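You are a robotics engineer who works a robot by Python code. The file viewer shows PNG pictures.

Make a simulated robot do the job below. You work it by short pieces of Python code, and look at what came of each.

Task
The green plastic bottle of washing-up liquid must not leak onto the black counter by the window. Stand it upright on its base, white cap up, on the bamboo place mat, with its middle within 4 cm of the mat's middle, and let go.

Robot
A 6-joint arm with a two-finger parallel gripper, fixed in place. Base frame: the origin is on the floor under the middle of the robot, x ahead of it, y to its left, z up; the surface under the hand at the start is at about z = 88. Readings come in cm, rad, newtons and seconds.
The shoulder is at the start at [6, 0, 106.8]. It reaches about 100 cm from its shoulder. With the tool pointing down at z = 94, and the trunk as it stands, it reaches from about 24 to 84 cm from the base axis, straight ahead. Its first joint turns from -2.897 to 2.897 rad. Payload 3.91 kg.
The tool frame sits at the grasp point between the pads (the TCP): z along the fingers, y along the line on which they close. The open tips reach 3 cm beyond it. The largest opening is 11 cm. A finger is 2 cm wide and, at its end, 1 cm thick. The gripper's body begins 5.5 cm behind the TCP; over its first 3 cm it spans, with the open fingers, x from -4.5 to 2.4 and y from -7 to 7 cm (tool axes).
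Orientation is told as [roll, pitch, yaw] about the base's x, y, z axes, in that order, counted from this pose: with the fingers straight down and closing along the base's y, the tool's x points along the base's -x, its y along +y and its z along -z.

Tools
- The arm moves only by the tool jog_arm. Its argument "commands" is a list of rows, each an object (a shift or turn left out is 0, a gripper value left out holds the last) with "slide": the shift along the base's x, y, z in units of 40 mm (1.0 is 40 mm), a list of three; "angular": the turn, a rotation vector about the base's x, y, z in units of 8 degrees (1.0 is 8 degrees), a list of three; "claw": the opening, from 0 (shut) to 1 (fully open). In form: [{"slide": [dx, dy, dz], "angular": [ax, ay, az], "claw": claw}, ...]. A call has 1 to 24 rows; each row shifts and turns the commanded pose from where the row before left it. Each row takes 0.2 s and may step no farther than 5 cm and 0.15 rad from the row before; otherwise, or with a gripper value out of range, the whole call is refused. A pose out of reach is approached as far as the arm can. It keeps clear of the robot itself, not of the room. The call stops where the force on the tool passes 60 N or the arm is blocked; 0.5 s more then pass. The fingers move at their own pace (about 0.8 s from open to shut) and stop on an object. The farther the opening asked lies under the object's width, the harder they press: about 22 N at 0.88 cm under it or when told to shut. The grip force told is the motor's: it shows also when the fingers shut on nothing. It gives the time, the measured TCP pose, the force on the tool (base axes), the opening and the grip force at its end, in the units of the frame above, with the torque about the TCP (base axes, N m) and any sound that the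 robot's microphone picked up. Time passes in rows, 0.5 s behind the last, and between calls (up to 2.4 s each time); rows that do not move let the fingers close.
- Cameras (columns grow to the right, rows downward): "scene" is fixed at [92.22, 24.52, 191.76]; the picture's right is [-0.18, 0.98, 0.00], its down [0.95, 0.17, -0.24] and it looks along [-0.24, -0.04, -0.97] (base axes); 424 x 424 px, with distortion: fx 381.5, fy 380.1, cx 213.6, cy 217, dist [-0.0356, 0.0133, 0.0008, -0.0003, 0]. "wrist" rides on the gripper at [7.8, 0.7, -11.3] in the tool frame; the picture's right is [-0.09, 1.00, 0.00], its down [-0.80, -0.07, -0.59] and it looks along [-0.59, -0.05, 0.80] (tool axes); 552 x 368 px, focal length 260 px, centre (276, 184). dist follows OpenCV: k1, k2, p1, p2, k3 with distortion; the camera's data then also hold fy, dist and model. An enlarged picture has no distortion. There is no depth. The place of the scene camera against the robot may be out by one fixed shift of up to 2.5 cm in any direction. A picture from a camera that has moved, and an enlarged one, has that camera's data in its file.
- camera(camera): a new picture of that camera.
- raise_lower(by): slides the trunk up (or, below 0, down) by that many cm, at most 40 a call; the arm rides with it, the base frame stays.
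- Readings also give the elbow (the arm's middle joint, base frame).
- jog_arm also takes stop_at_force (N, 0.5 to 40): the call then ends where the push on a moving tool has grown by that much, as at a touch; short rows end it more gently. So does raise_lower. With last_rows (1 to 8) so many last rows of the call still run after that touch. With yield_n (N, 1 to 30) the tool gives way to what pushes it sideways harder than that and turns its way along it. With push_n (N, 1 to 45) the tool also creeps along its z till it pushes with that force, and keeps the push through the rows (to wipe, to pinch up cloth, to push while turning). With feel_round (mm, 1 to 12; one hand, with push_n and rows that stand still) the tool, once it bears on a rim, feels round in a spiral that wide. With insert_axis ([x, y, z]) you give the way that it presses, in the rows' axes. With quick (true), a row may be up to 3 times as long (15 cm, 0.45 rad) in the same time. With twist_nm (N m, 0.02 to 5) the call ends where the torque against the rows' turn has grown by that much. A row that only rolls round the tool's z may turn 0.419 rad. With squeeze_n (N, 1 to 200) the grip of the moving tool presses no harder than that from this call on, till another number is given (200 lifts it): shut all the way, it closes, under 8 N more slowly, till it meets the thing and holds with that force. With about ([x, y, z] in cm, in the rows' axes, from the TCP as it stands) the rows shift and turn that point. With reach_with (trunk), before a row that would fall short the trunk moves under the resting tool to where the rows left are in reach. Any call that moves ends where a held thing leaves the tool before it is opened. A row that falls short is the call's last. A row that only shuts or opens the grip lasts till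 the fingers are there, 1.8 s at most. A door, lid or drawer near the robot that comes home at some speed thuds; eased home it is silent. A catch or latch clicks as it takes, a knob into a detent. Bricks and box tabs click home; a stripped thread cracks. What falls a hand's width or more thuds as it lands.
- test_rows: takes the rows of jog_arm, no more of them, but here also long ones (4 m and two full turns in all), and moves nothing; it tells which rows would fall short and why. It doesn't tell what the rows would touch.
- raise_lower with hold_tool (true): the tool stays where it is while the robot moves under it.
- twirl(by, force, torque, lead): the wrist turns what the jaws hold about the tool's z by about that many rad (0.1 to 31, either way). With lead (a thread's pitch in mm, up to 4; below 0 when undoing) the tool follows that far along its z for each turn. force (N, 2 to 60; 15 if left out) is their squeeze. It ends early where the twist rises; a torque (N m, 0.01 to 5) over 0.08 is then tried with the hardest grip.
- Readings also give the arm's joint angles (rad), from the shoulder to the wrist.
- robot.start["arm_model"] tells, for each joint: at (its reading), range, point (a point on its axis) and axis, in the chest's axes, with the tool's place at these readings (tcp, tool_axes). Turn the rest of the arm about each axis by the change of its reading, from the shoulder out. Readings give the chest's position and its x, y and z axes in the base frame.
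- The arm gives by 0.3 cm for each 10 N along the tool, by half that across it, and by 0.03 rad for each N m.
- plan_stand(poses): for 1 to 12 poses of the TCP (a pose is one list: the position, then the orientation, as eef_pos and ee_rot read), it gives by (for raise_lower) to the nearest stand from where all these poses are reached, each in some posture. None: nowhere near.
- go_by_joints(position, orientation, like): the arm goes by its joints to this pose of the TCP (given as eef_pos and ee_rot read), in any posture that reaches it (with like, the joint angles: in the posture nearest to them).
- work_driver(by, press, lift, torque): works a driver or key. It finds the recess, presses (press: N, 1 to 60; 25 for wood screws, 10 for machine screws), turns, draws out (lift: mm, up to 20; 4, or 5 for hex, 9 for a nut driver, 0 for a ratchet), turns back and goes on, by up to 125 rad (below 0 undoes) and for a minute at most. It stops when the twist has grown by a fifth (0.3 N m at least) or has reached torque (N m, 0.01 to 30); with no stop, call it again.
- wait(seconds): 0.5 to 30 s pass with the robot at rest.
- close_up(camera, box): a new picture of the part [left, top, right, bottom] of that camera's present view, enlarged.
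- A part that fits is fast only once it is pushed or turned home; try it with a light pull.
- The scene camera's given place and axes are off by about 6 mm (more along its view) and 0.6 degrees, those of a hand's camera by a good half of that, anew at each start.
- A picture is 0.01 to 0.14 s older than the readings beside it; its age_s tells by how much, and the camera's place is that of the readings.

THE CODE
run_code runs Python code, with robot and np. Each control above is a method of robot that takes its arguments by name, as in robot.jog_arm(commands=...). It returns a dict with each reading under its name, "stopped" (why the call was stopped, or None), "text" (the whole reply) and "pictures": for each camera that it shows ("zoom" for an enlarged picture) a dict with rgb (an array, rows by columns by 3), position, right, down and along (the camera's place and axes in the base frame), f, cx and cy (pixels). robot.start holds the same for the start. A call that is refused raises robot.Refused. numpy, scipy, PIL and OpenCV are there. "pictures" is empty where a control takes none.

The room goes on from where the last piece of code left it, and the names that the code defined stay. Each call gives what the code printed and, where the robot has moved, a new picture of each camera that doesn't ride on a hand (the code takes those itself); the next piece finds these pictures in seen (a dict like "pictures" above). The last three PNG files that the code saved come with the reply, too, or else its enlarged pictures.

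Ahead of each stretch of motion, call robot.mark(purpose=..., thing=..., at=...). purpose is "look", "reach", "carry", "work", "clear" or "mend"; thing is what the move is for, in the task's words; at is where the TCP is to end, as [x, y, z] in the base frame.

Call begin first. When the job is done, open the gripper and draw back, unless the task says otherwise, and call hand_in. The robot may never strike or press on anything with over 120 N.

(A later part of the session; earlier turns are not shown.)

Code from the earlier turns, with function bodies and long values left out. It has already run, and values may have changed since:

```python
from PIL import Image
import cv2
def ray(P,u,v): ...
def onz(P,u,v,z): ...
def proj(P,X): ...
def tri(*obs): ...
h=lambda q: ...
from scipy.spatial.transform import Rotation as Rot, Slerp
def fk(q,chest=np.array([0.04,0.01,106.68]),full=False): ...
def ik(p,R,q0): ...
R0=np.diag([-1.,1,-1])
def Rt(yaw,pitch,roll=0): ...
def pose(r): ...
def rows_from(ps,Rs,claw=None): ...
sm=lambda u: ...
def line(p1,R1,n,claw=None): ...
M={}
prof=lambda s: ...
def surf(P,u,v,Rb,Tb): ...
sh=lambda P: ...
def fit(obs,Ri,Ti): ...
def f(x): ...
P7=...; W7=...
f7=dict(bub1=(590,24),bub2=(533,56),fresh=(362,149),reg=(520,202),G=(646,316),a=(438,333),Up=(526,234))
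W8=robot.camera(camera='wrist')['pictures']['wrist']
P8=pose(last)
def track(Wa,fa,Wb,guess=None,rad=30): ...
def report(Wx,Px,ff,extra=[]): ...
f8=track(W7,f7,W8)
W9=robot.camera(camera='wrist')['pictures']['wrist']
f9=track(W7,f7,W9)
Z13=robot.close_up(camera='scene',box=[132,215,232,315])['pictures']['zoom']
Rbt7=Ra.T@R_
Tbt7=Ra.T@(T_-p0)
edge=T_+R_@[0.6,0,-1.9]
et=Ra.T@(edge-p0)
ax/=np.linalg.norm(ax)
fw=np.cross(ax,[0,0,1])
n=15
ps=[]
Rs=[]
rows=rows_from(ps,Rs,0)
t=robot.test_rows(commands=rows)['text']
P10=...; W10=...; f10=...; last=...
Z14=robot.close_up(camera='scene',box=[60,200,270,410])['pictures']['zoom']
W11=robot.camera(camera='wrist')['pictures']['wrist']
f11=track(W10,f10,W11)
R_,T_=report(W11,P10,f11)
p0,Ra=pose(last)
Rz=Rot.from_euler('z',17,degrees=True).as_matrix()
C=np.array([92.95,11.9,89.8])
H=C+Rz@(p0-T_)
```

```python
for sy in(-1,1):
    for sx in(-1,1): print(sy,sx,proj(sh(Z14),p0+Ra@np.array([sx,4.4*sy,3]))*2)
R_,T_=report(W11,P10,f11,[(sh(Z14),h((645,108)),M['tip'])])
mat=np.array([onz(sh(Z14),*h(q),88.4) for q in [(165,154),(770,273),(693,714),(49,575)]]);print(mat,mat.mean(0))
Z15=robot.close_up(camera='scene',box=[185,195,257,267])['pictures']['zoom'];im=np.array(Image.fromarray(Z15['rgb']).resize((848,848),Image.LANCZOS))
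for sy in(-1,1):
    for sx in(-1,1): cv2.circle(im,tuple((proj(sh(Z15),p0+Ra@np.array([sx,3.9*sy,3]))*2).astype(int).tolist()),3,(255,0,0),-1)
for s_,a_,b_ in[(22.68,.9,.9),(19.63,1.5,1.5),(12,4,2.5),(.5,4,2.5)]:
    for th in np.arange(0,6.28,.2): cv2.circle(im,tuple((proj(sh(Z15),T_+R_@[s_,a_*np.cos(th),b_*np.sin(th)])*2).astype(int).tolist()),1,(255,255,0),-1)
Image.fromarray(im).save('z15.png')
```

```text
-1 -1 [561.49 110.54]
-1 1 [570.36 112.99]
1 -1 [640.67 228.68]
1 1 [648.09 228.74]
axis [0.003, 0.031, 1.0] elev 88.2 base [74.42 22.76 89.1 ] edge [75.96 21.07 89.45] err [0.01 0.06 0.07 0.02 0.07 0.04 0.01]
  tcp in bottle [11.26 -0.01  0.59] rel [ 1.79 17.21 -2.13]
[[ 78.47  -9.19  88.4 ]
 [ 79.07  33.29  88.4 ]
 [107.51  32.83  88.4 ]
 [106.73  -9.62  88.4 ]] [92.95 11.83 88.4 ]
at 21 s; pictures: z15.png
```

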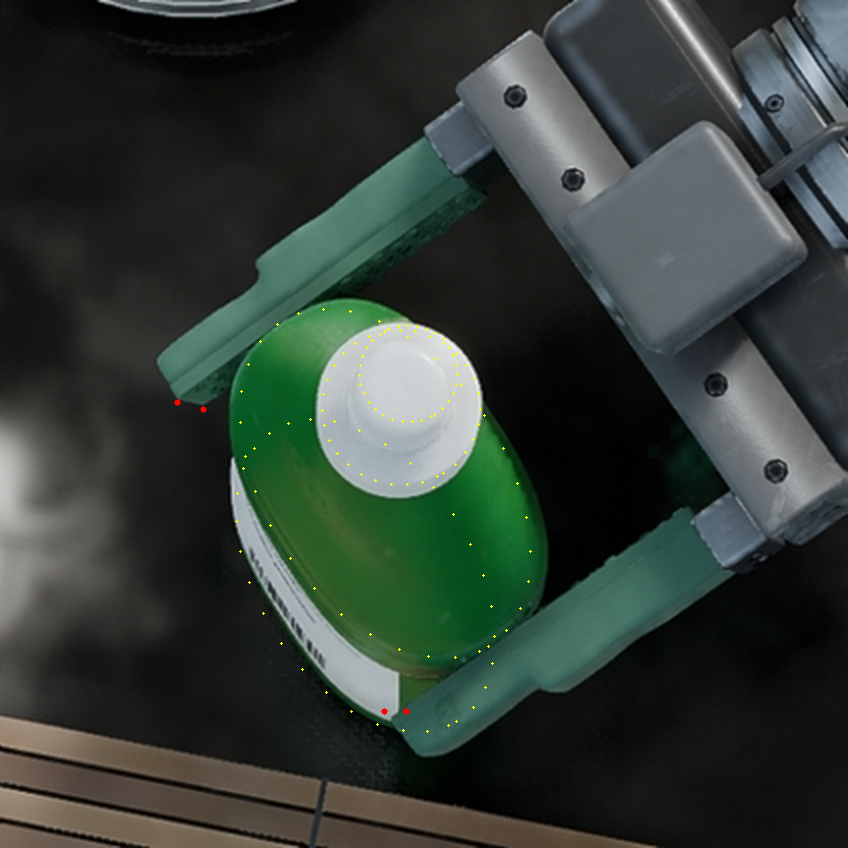

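```python
cb=T_+R_@[8,0,0];C=np.array([92.95,11.85,cb[2]]);H=C+Rz@(p0-cb)
n=15;ps=[];Rs=[]
for u in np.linspace(0,1,n+1):
    k=sm((u-.04)/.96);p=p0+(H-p0)*k;p[2]=p0[2]+(101.3-p0[2])*sm(u/.2)-0.7*sm((u-.75)/.25)
    ps.append(p);Rs.append(Rot.from_euler('z',17*k,degrees=True).as_matrix()@Ra)
rows=rows_from(ps,Rs,0)
t=robot.test_rows(commands=rows)['text'];print(t,H)
if t.startswith('every'):
    robot.mark(purpose='carry',thing='green bottle of washing-up liquid',at=[round(H[0],1),round(H[1],1),99.7])
    last=robot.jog_arm(commands=rows);print(last['text'])
    W12=robot.camera(camera='wrist')['pictures']['wrist'];P12=pose(last)
    f12=track(W10,f10,W12,rad=40);print(f12)
    if last['stopped'] is None and last['opening']>7.5 and len(f12)>=3 and max(np.linalg.norm(np.subtract(f12[n],f10[n])) for n in f12)<15:
        last=robot.jog_arm(commands=[{'slide':[0,0,-0.15/4]}]*9,stop_at_force=4.5);print(last['text'])
    W13=robot.camera(camera='wrist')['pictures']['wrist'];P13=pose(last)
    Image.fromarray(W13['rgb']).resize((1104,736),Image.LANCZOS).save('w13.png')
    Z16=robot.close_up(camera='scene',box=[60,200,270,410])['pictures']['zoom'];Image.fromarray(Z16['rgb']).resize((848,848),Image.LANCZOS).save('z16.png')
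    print(track(W10,f10,W13,rad=40),proj(sh(Z16),[92.95,11.85,111.1])*2)
```

```text
every row is in reach [ 92.42  12.24 100.35]
clock: 24.6
eef_pos: [92.33, 12.14, 100.67]
ee_rot: [0.073, -1.287, -0.583]
wrist_force: [0.1, 0.4, -5.5]
wrist_torque: [0.02, 0.04, 0.0]
opening: 7.75
finger_force: 21.5
joint angles: [-0.291, 1.304, 0.0, 0.78, -1.696, 0.764, 2.046]
elbow: [44.24, 11.76, 122.97]
joints allow a turn about the tool's z of: [0.873, -5.061]
trunk travel left (down, up): [-48.3, 5.7]
chest position: [0.36, 0.08, 106.77]
chest axes: [[1.0, 0.0, -0.0028], [0.0, 1.0, -0.0008], [0.0028, 0.0008, 1.0]]
{'bub2': (542, 30), 'G': (647, 290), 'a': (441, 310), 'Up': (532, 204), 'fresh': (380, 123), 'reg': (567, 136)}
{'bub2': (542, 30), 'G': (647, 290), 'a': (441, 310), 'Up': (532, 204), 'fresh': (380, 123), 'reg': (549, 132)} [360.81 413.22]
at 25 s; pictures: scene, w13.png, z16.png
```

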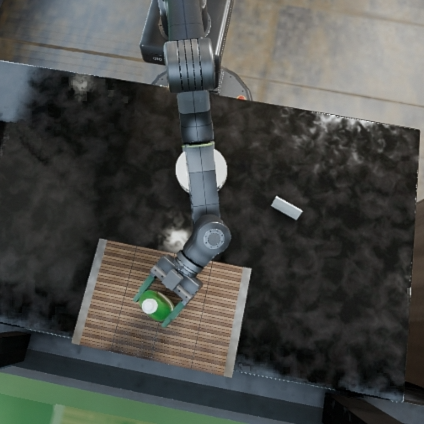

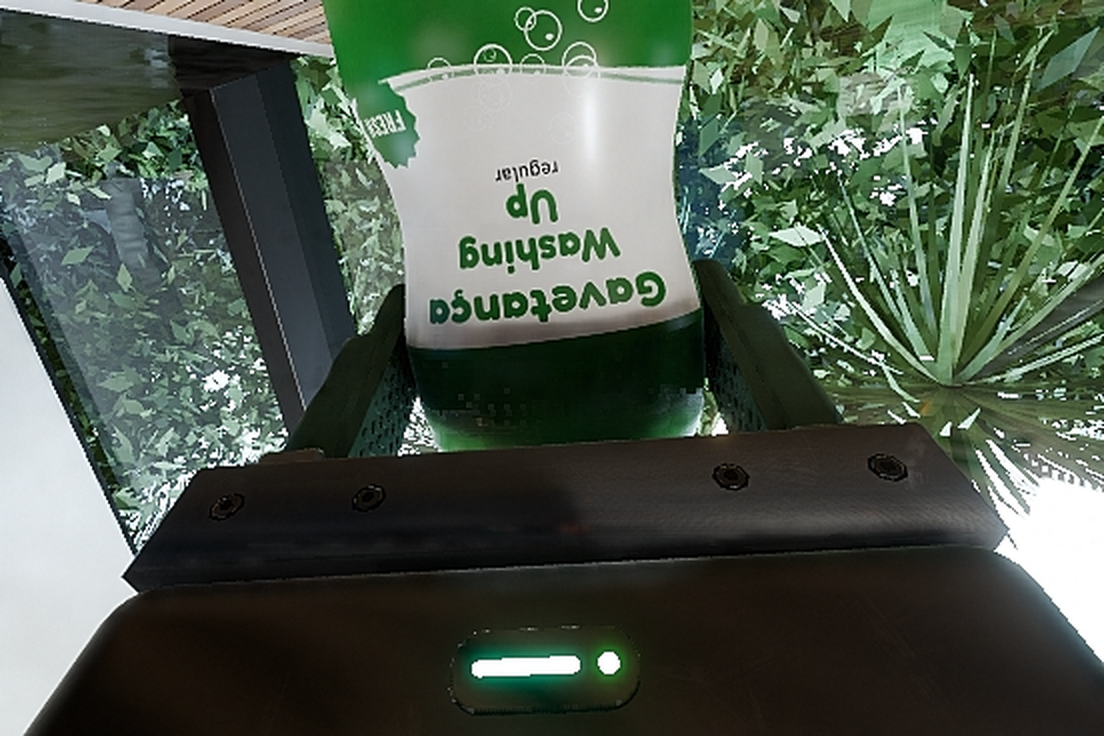

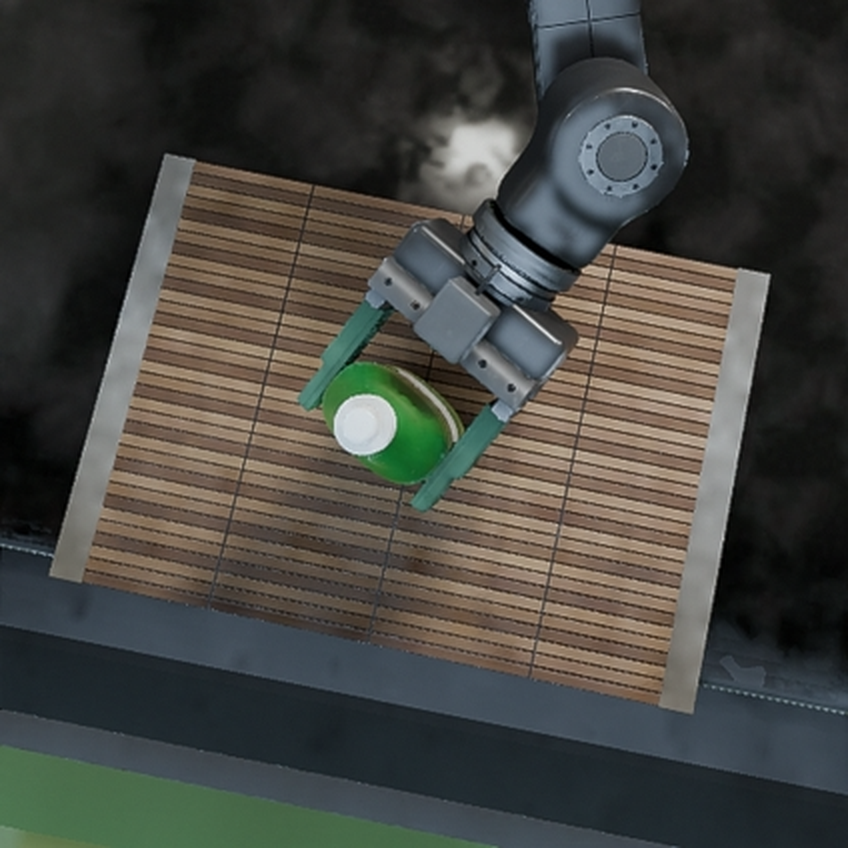

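```python
last=robot.jog_arm(commands=[{'slide':[0,0,-0.15/4]}]*10,stop_at_force=4.5);print(last['text'])
W13=robot.camera(camera='wrist')['pictures']['wrist'];P13=pose(last)
print(track(W10,f10,W13,rad=15))
Z16=robot.close_up(camera='scene',box=[120,262,200,342])['pictures']['zoom'];Image.fromarray(Z16['rgb']).resize((848,848),Image.LANCZOS).save('z16.png')
```

```text
clock: 27.2
eef_pos: [92.53, 12.11, 99.51]
ee_rot: [0.088, -1.286, -0.594]
wrist_force: [0.6, 1.6, -3.4]
wrist_torque: [0.08, -0.04, 0.03]
opening: 7.75
finger_force: 21.6
joint angles: [-0.291, 1.319, 0.0, 0.777, -1.712, 0.764, 2.07]
elbow: [44.48, 11.58, 121.95]
joints allow a turn about the tool's z of: [0.873, -5.061]
trunk travel left (down, up): [-48.3, 5.7]
chest position: [0.33, 0.08, 106.77]
chest axes: [[1.0, 0.0, -0.0025], [0.0, 1.0, -0.0008], [0.0025, 0.0008, 1.0]]
stopped in row 10: the force on the tool changed by as much as was asked; the commanded pose now lies on the row's line, as far along as the tool got
{'bub2': (542, 30), 'G': (647, 290), 'a': (441, 310), 'Up': (532, 204), 'fresh': (380, 123)}
at 27 s; pictures: scene, z16.png
```

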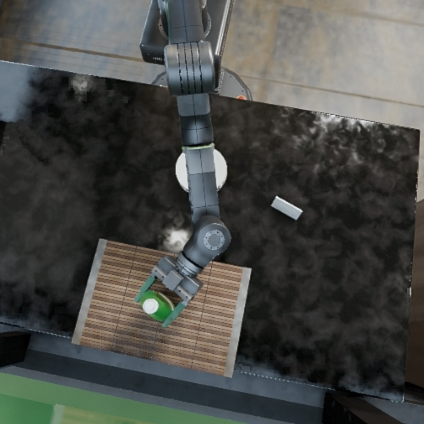

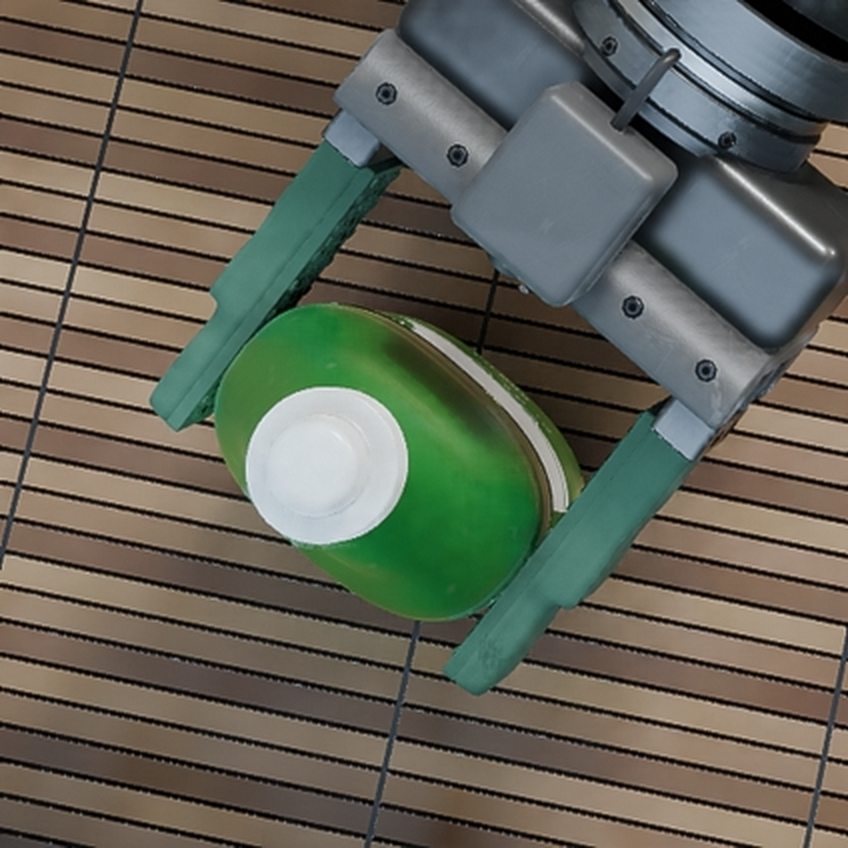

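```python
p0,Ra=pose(last);E=p0-14*Ra[:,2]+[0,0,5]
robot.mark(purpose='clear',thing='green bottle of washing-up liquid',at=E.round(1).tolist())
last=robot.jog_arm(commands=[{'slide':[0,0,-0.08/4],'claw':0.68},{'claw':0.74},{'claw':1.0}]);print(last['text'])
W14=robot.camera(camera='wrist')['pictures']['wrist'];f14=track(W10,f10,W14,rad=25);print(f14)
if len(f14)>=3 and last['opening']>10.5:
    rows=line(E,Ra,9,1.0);t=robot.test_rows(commands=rows)['text'];print(t)
    if t.startswith('every'):
        last=robot.jog_arm(commands=rows);print(last['text'])
W15=robot.camera(camera='wrist')['pictures']['wrist']
Image.fromarray(W15['rgb']).resize((1104,736),Image.LANCZOS).rotate(180).save('w15.png')
Z17=robot.close_up(camera='scene',box=[60,200,270,410])['pictures']['zoom'];Image.fromarray(Z17['rgb']).resize((848,848),Image.LANCZOS).save('z17.png')
```

```text
clock: 28.8
eef_pos: [92.52, 12.08, 99.49]
ee_rot: [0.079, -1.284, -0.586]
wrist_force: [-0.6, 0.5, 1.2]
mean force: [-0.21, 0.0, 0.16]
wrist_torque: [0.02, -0.03, -0.01]
opening: 10.98
finger_force: 0.0
joint angles: [-0.291, 1.321, 0.0, 0.775, -1.705, 0.763, 2.059]
elbow: [44.48, 11.58, 121.95]
joints allow a turn about the tool's z of: [0.873, -5.061]
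trunk travel left (down, up): [-48.3, 5.7]
chest position: [0.25, 0.07, 106.88]
chest axes: [[1.0, 0.0, -0.0022], [0.0, 1.0, -0.0008], [0.0022, 0.0008, 1.0]]
{'bub2': (542, 27), 'G': (641, 291), 'a': (434, 305), 'Up': (528, 202), 'fresh': (377, 115)}
every row is in reach
clock: 30.8
eef_pos: [80.54, 18.72, 108.5]
ee_rot: [0.099, -1.29, -0.603]
wrist_force: [-0.5, 0.6, 0.2]
wrist_torque: [-0.02, 0.02, -0.01]
opening: 10.98
finger_force: 0.1
joint angles: [-0.442, 1.004, 0.0, 1.192, -1.709, 0.902, 2.182]
elbow: [36.15, 14.33, 133.93]
joints allow a turn about the tool's z of: [0.698, -5.061]
trunk travel left (down, up): [-48.3, 5.7]
chest position: [0.23, 0.11, 106.81]
chest axes: [[1.0, 0.0, -0.0016], [0.0, 1.0, -0.001], [0.0016, 0.001, 1.0]]
at 31 s; pictures: scene, w15.png, z17.png
```

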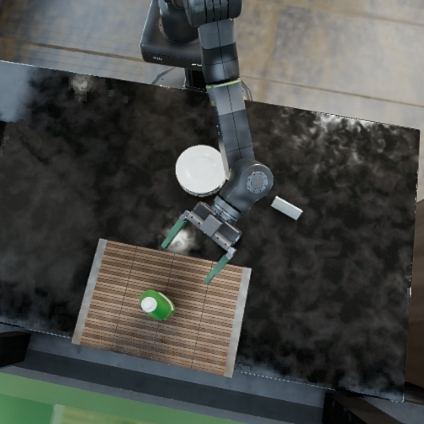

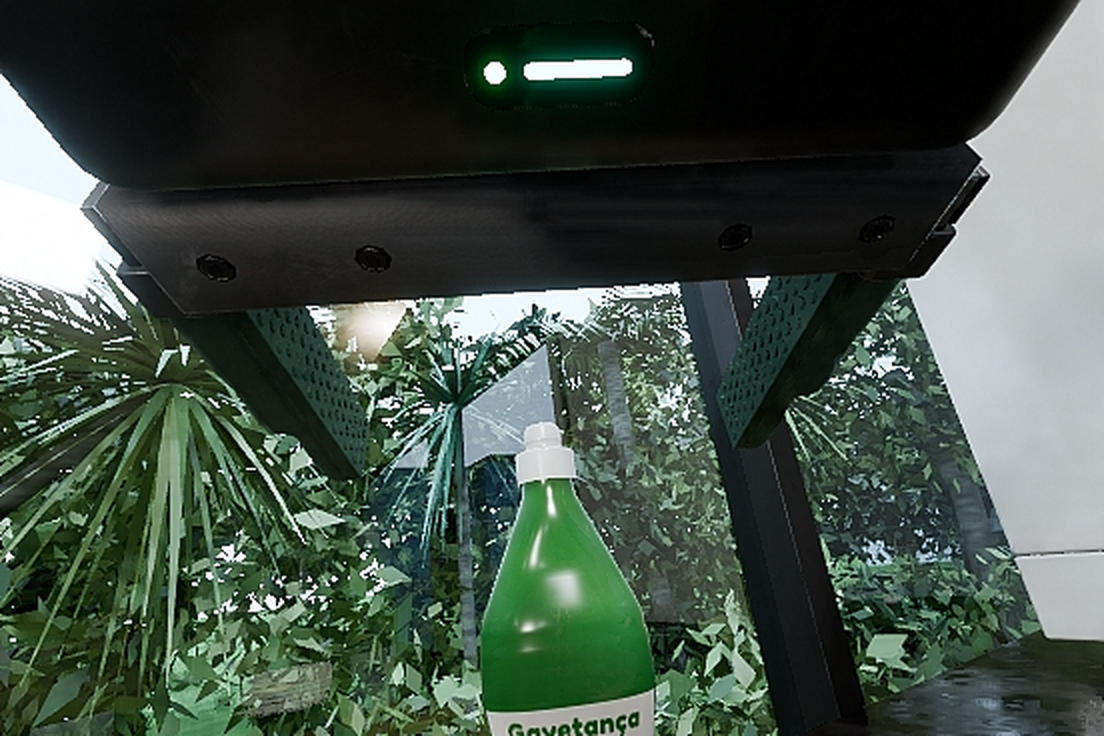

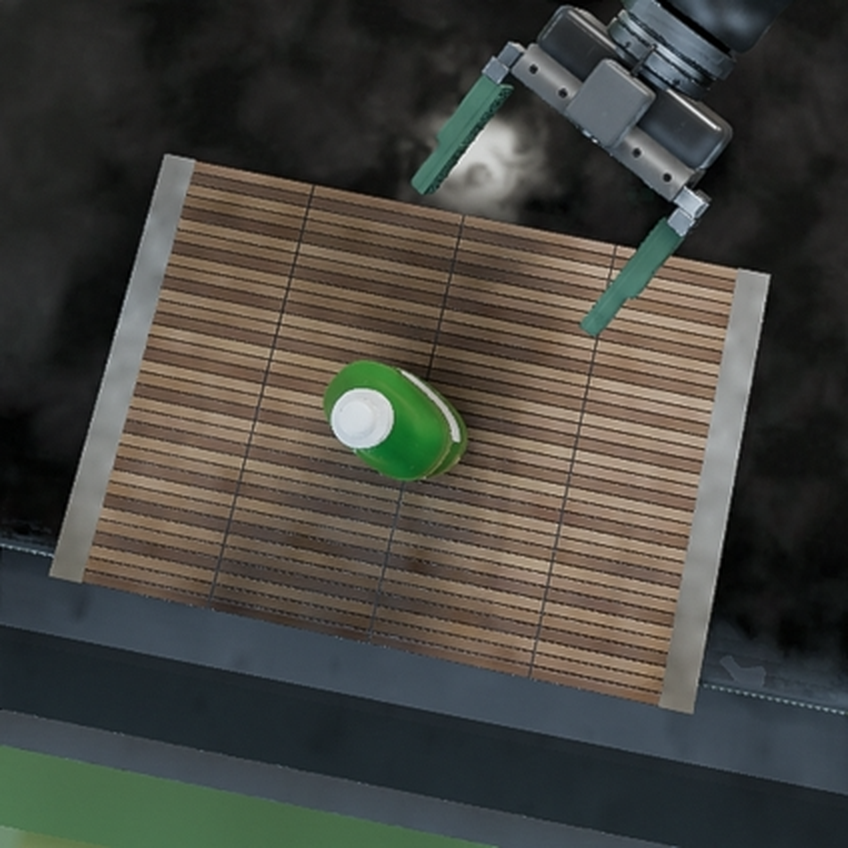

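```python
X,e=tri((sh(Z17),*h((358,417))),(W15,*h((1103-542,735-425))));print(X,e,np.linalg.norm(X[:2]-mat.mean(0)[:2]))
Sx=robot.camera(camera='scene')['pictures']['scene']
Image.fromarray(np.hstack([robot.start['pictures']['scene']['rgb'],Sx['rgb']])).resize((1272,636),Image.LANCZOS).save('cmp.png')
```

```text
[ 93.09  11.57 110.83] [0.11, 0.11] 0.29371762806796103
at 31 s; pictures: cmp.png
```

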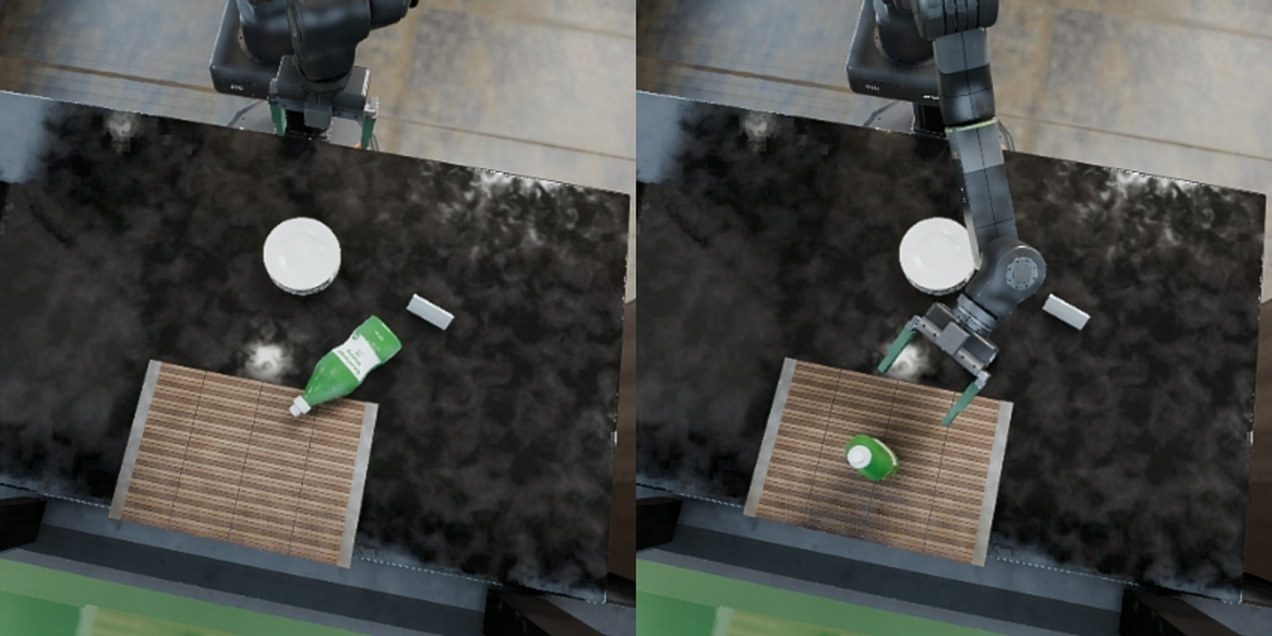

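Request:
hand_in()

```text
Handed in.
```

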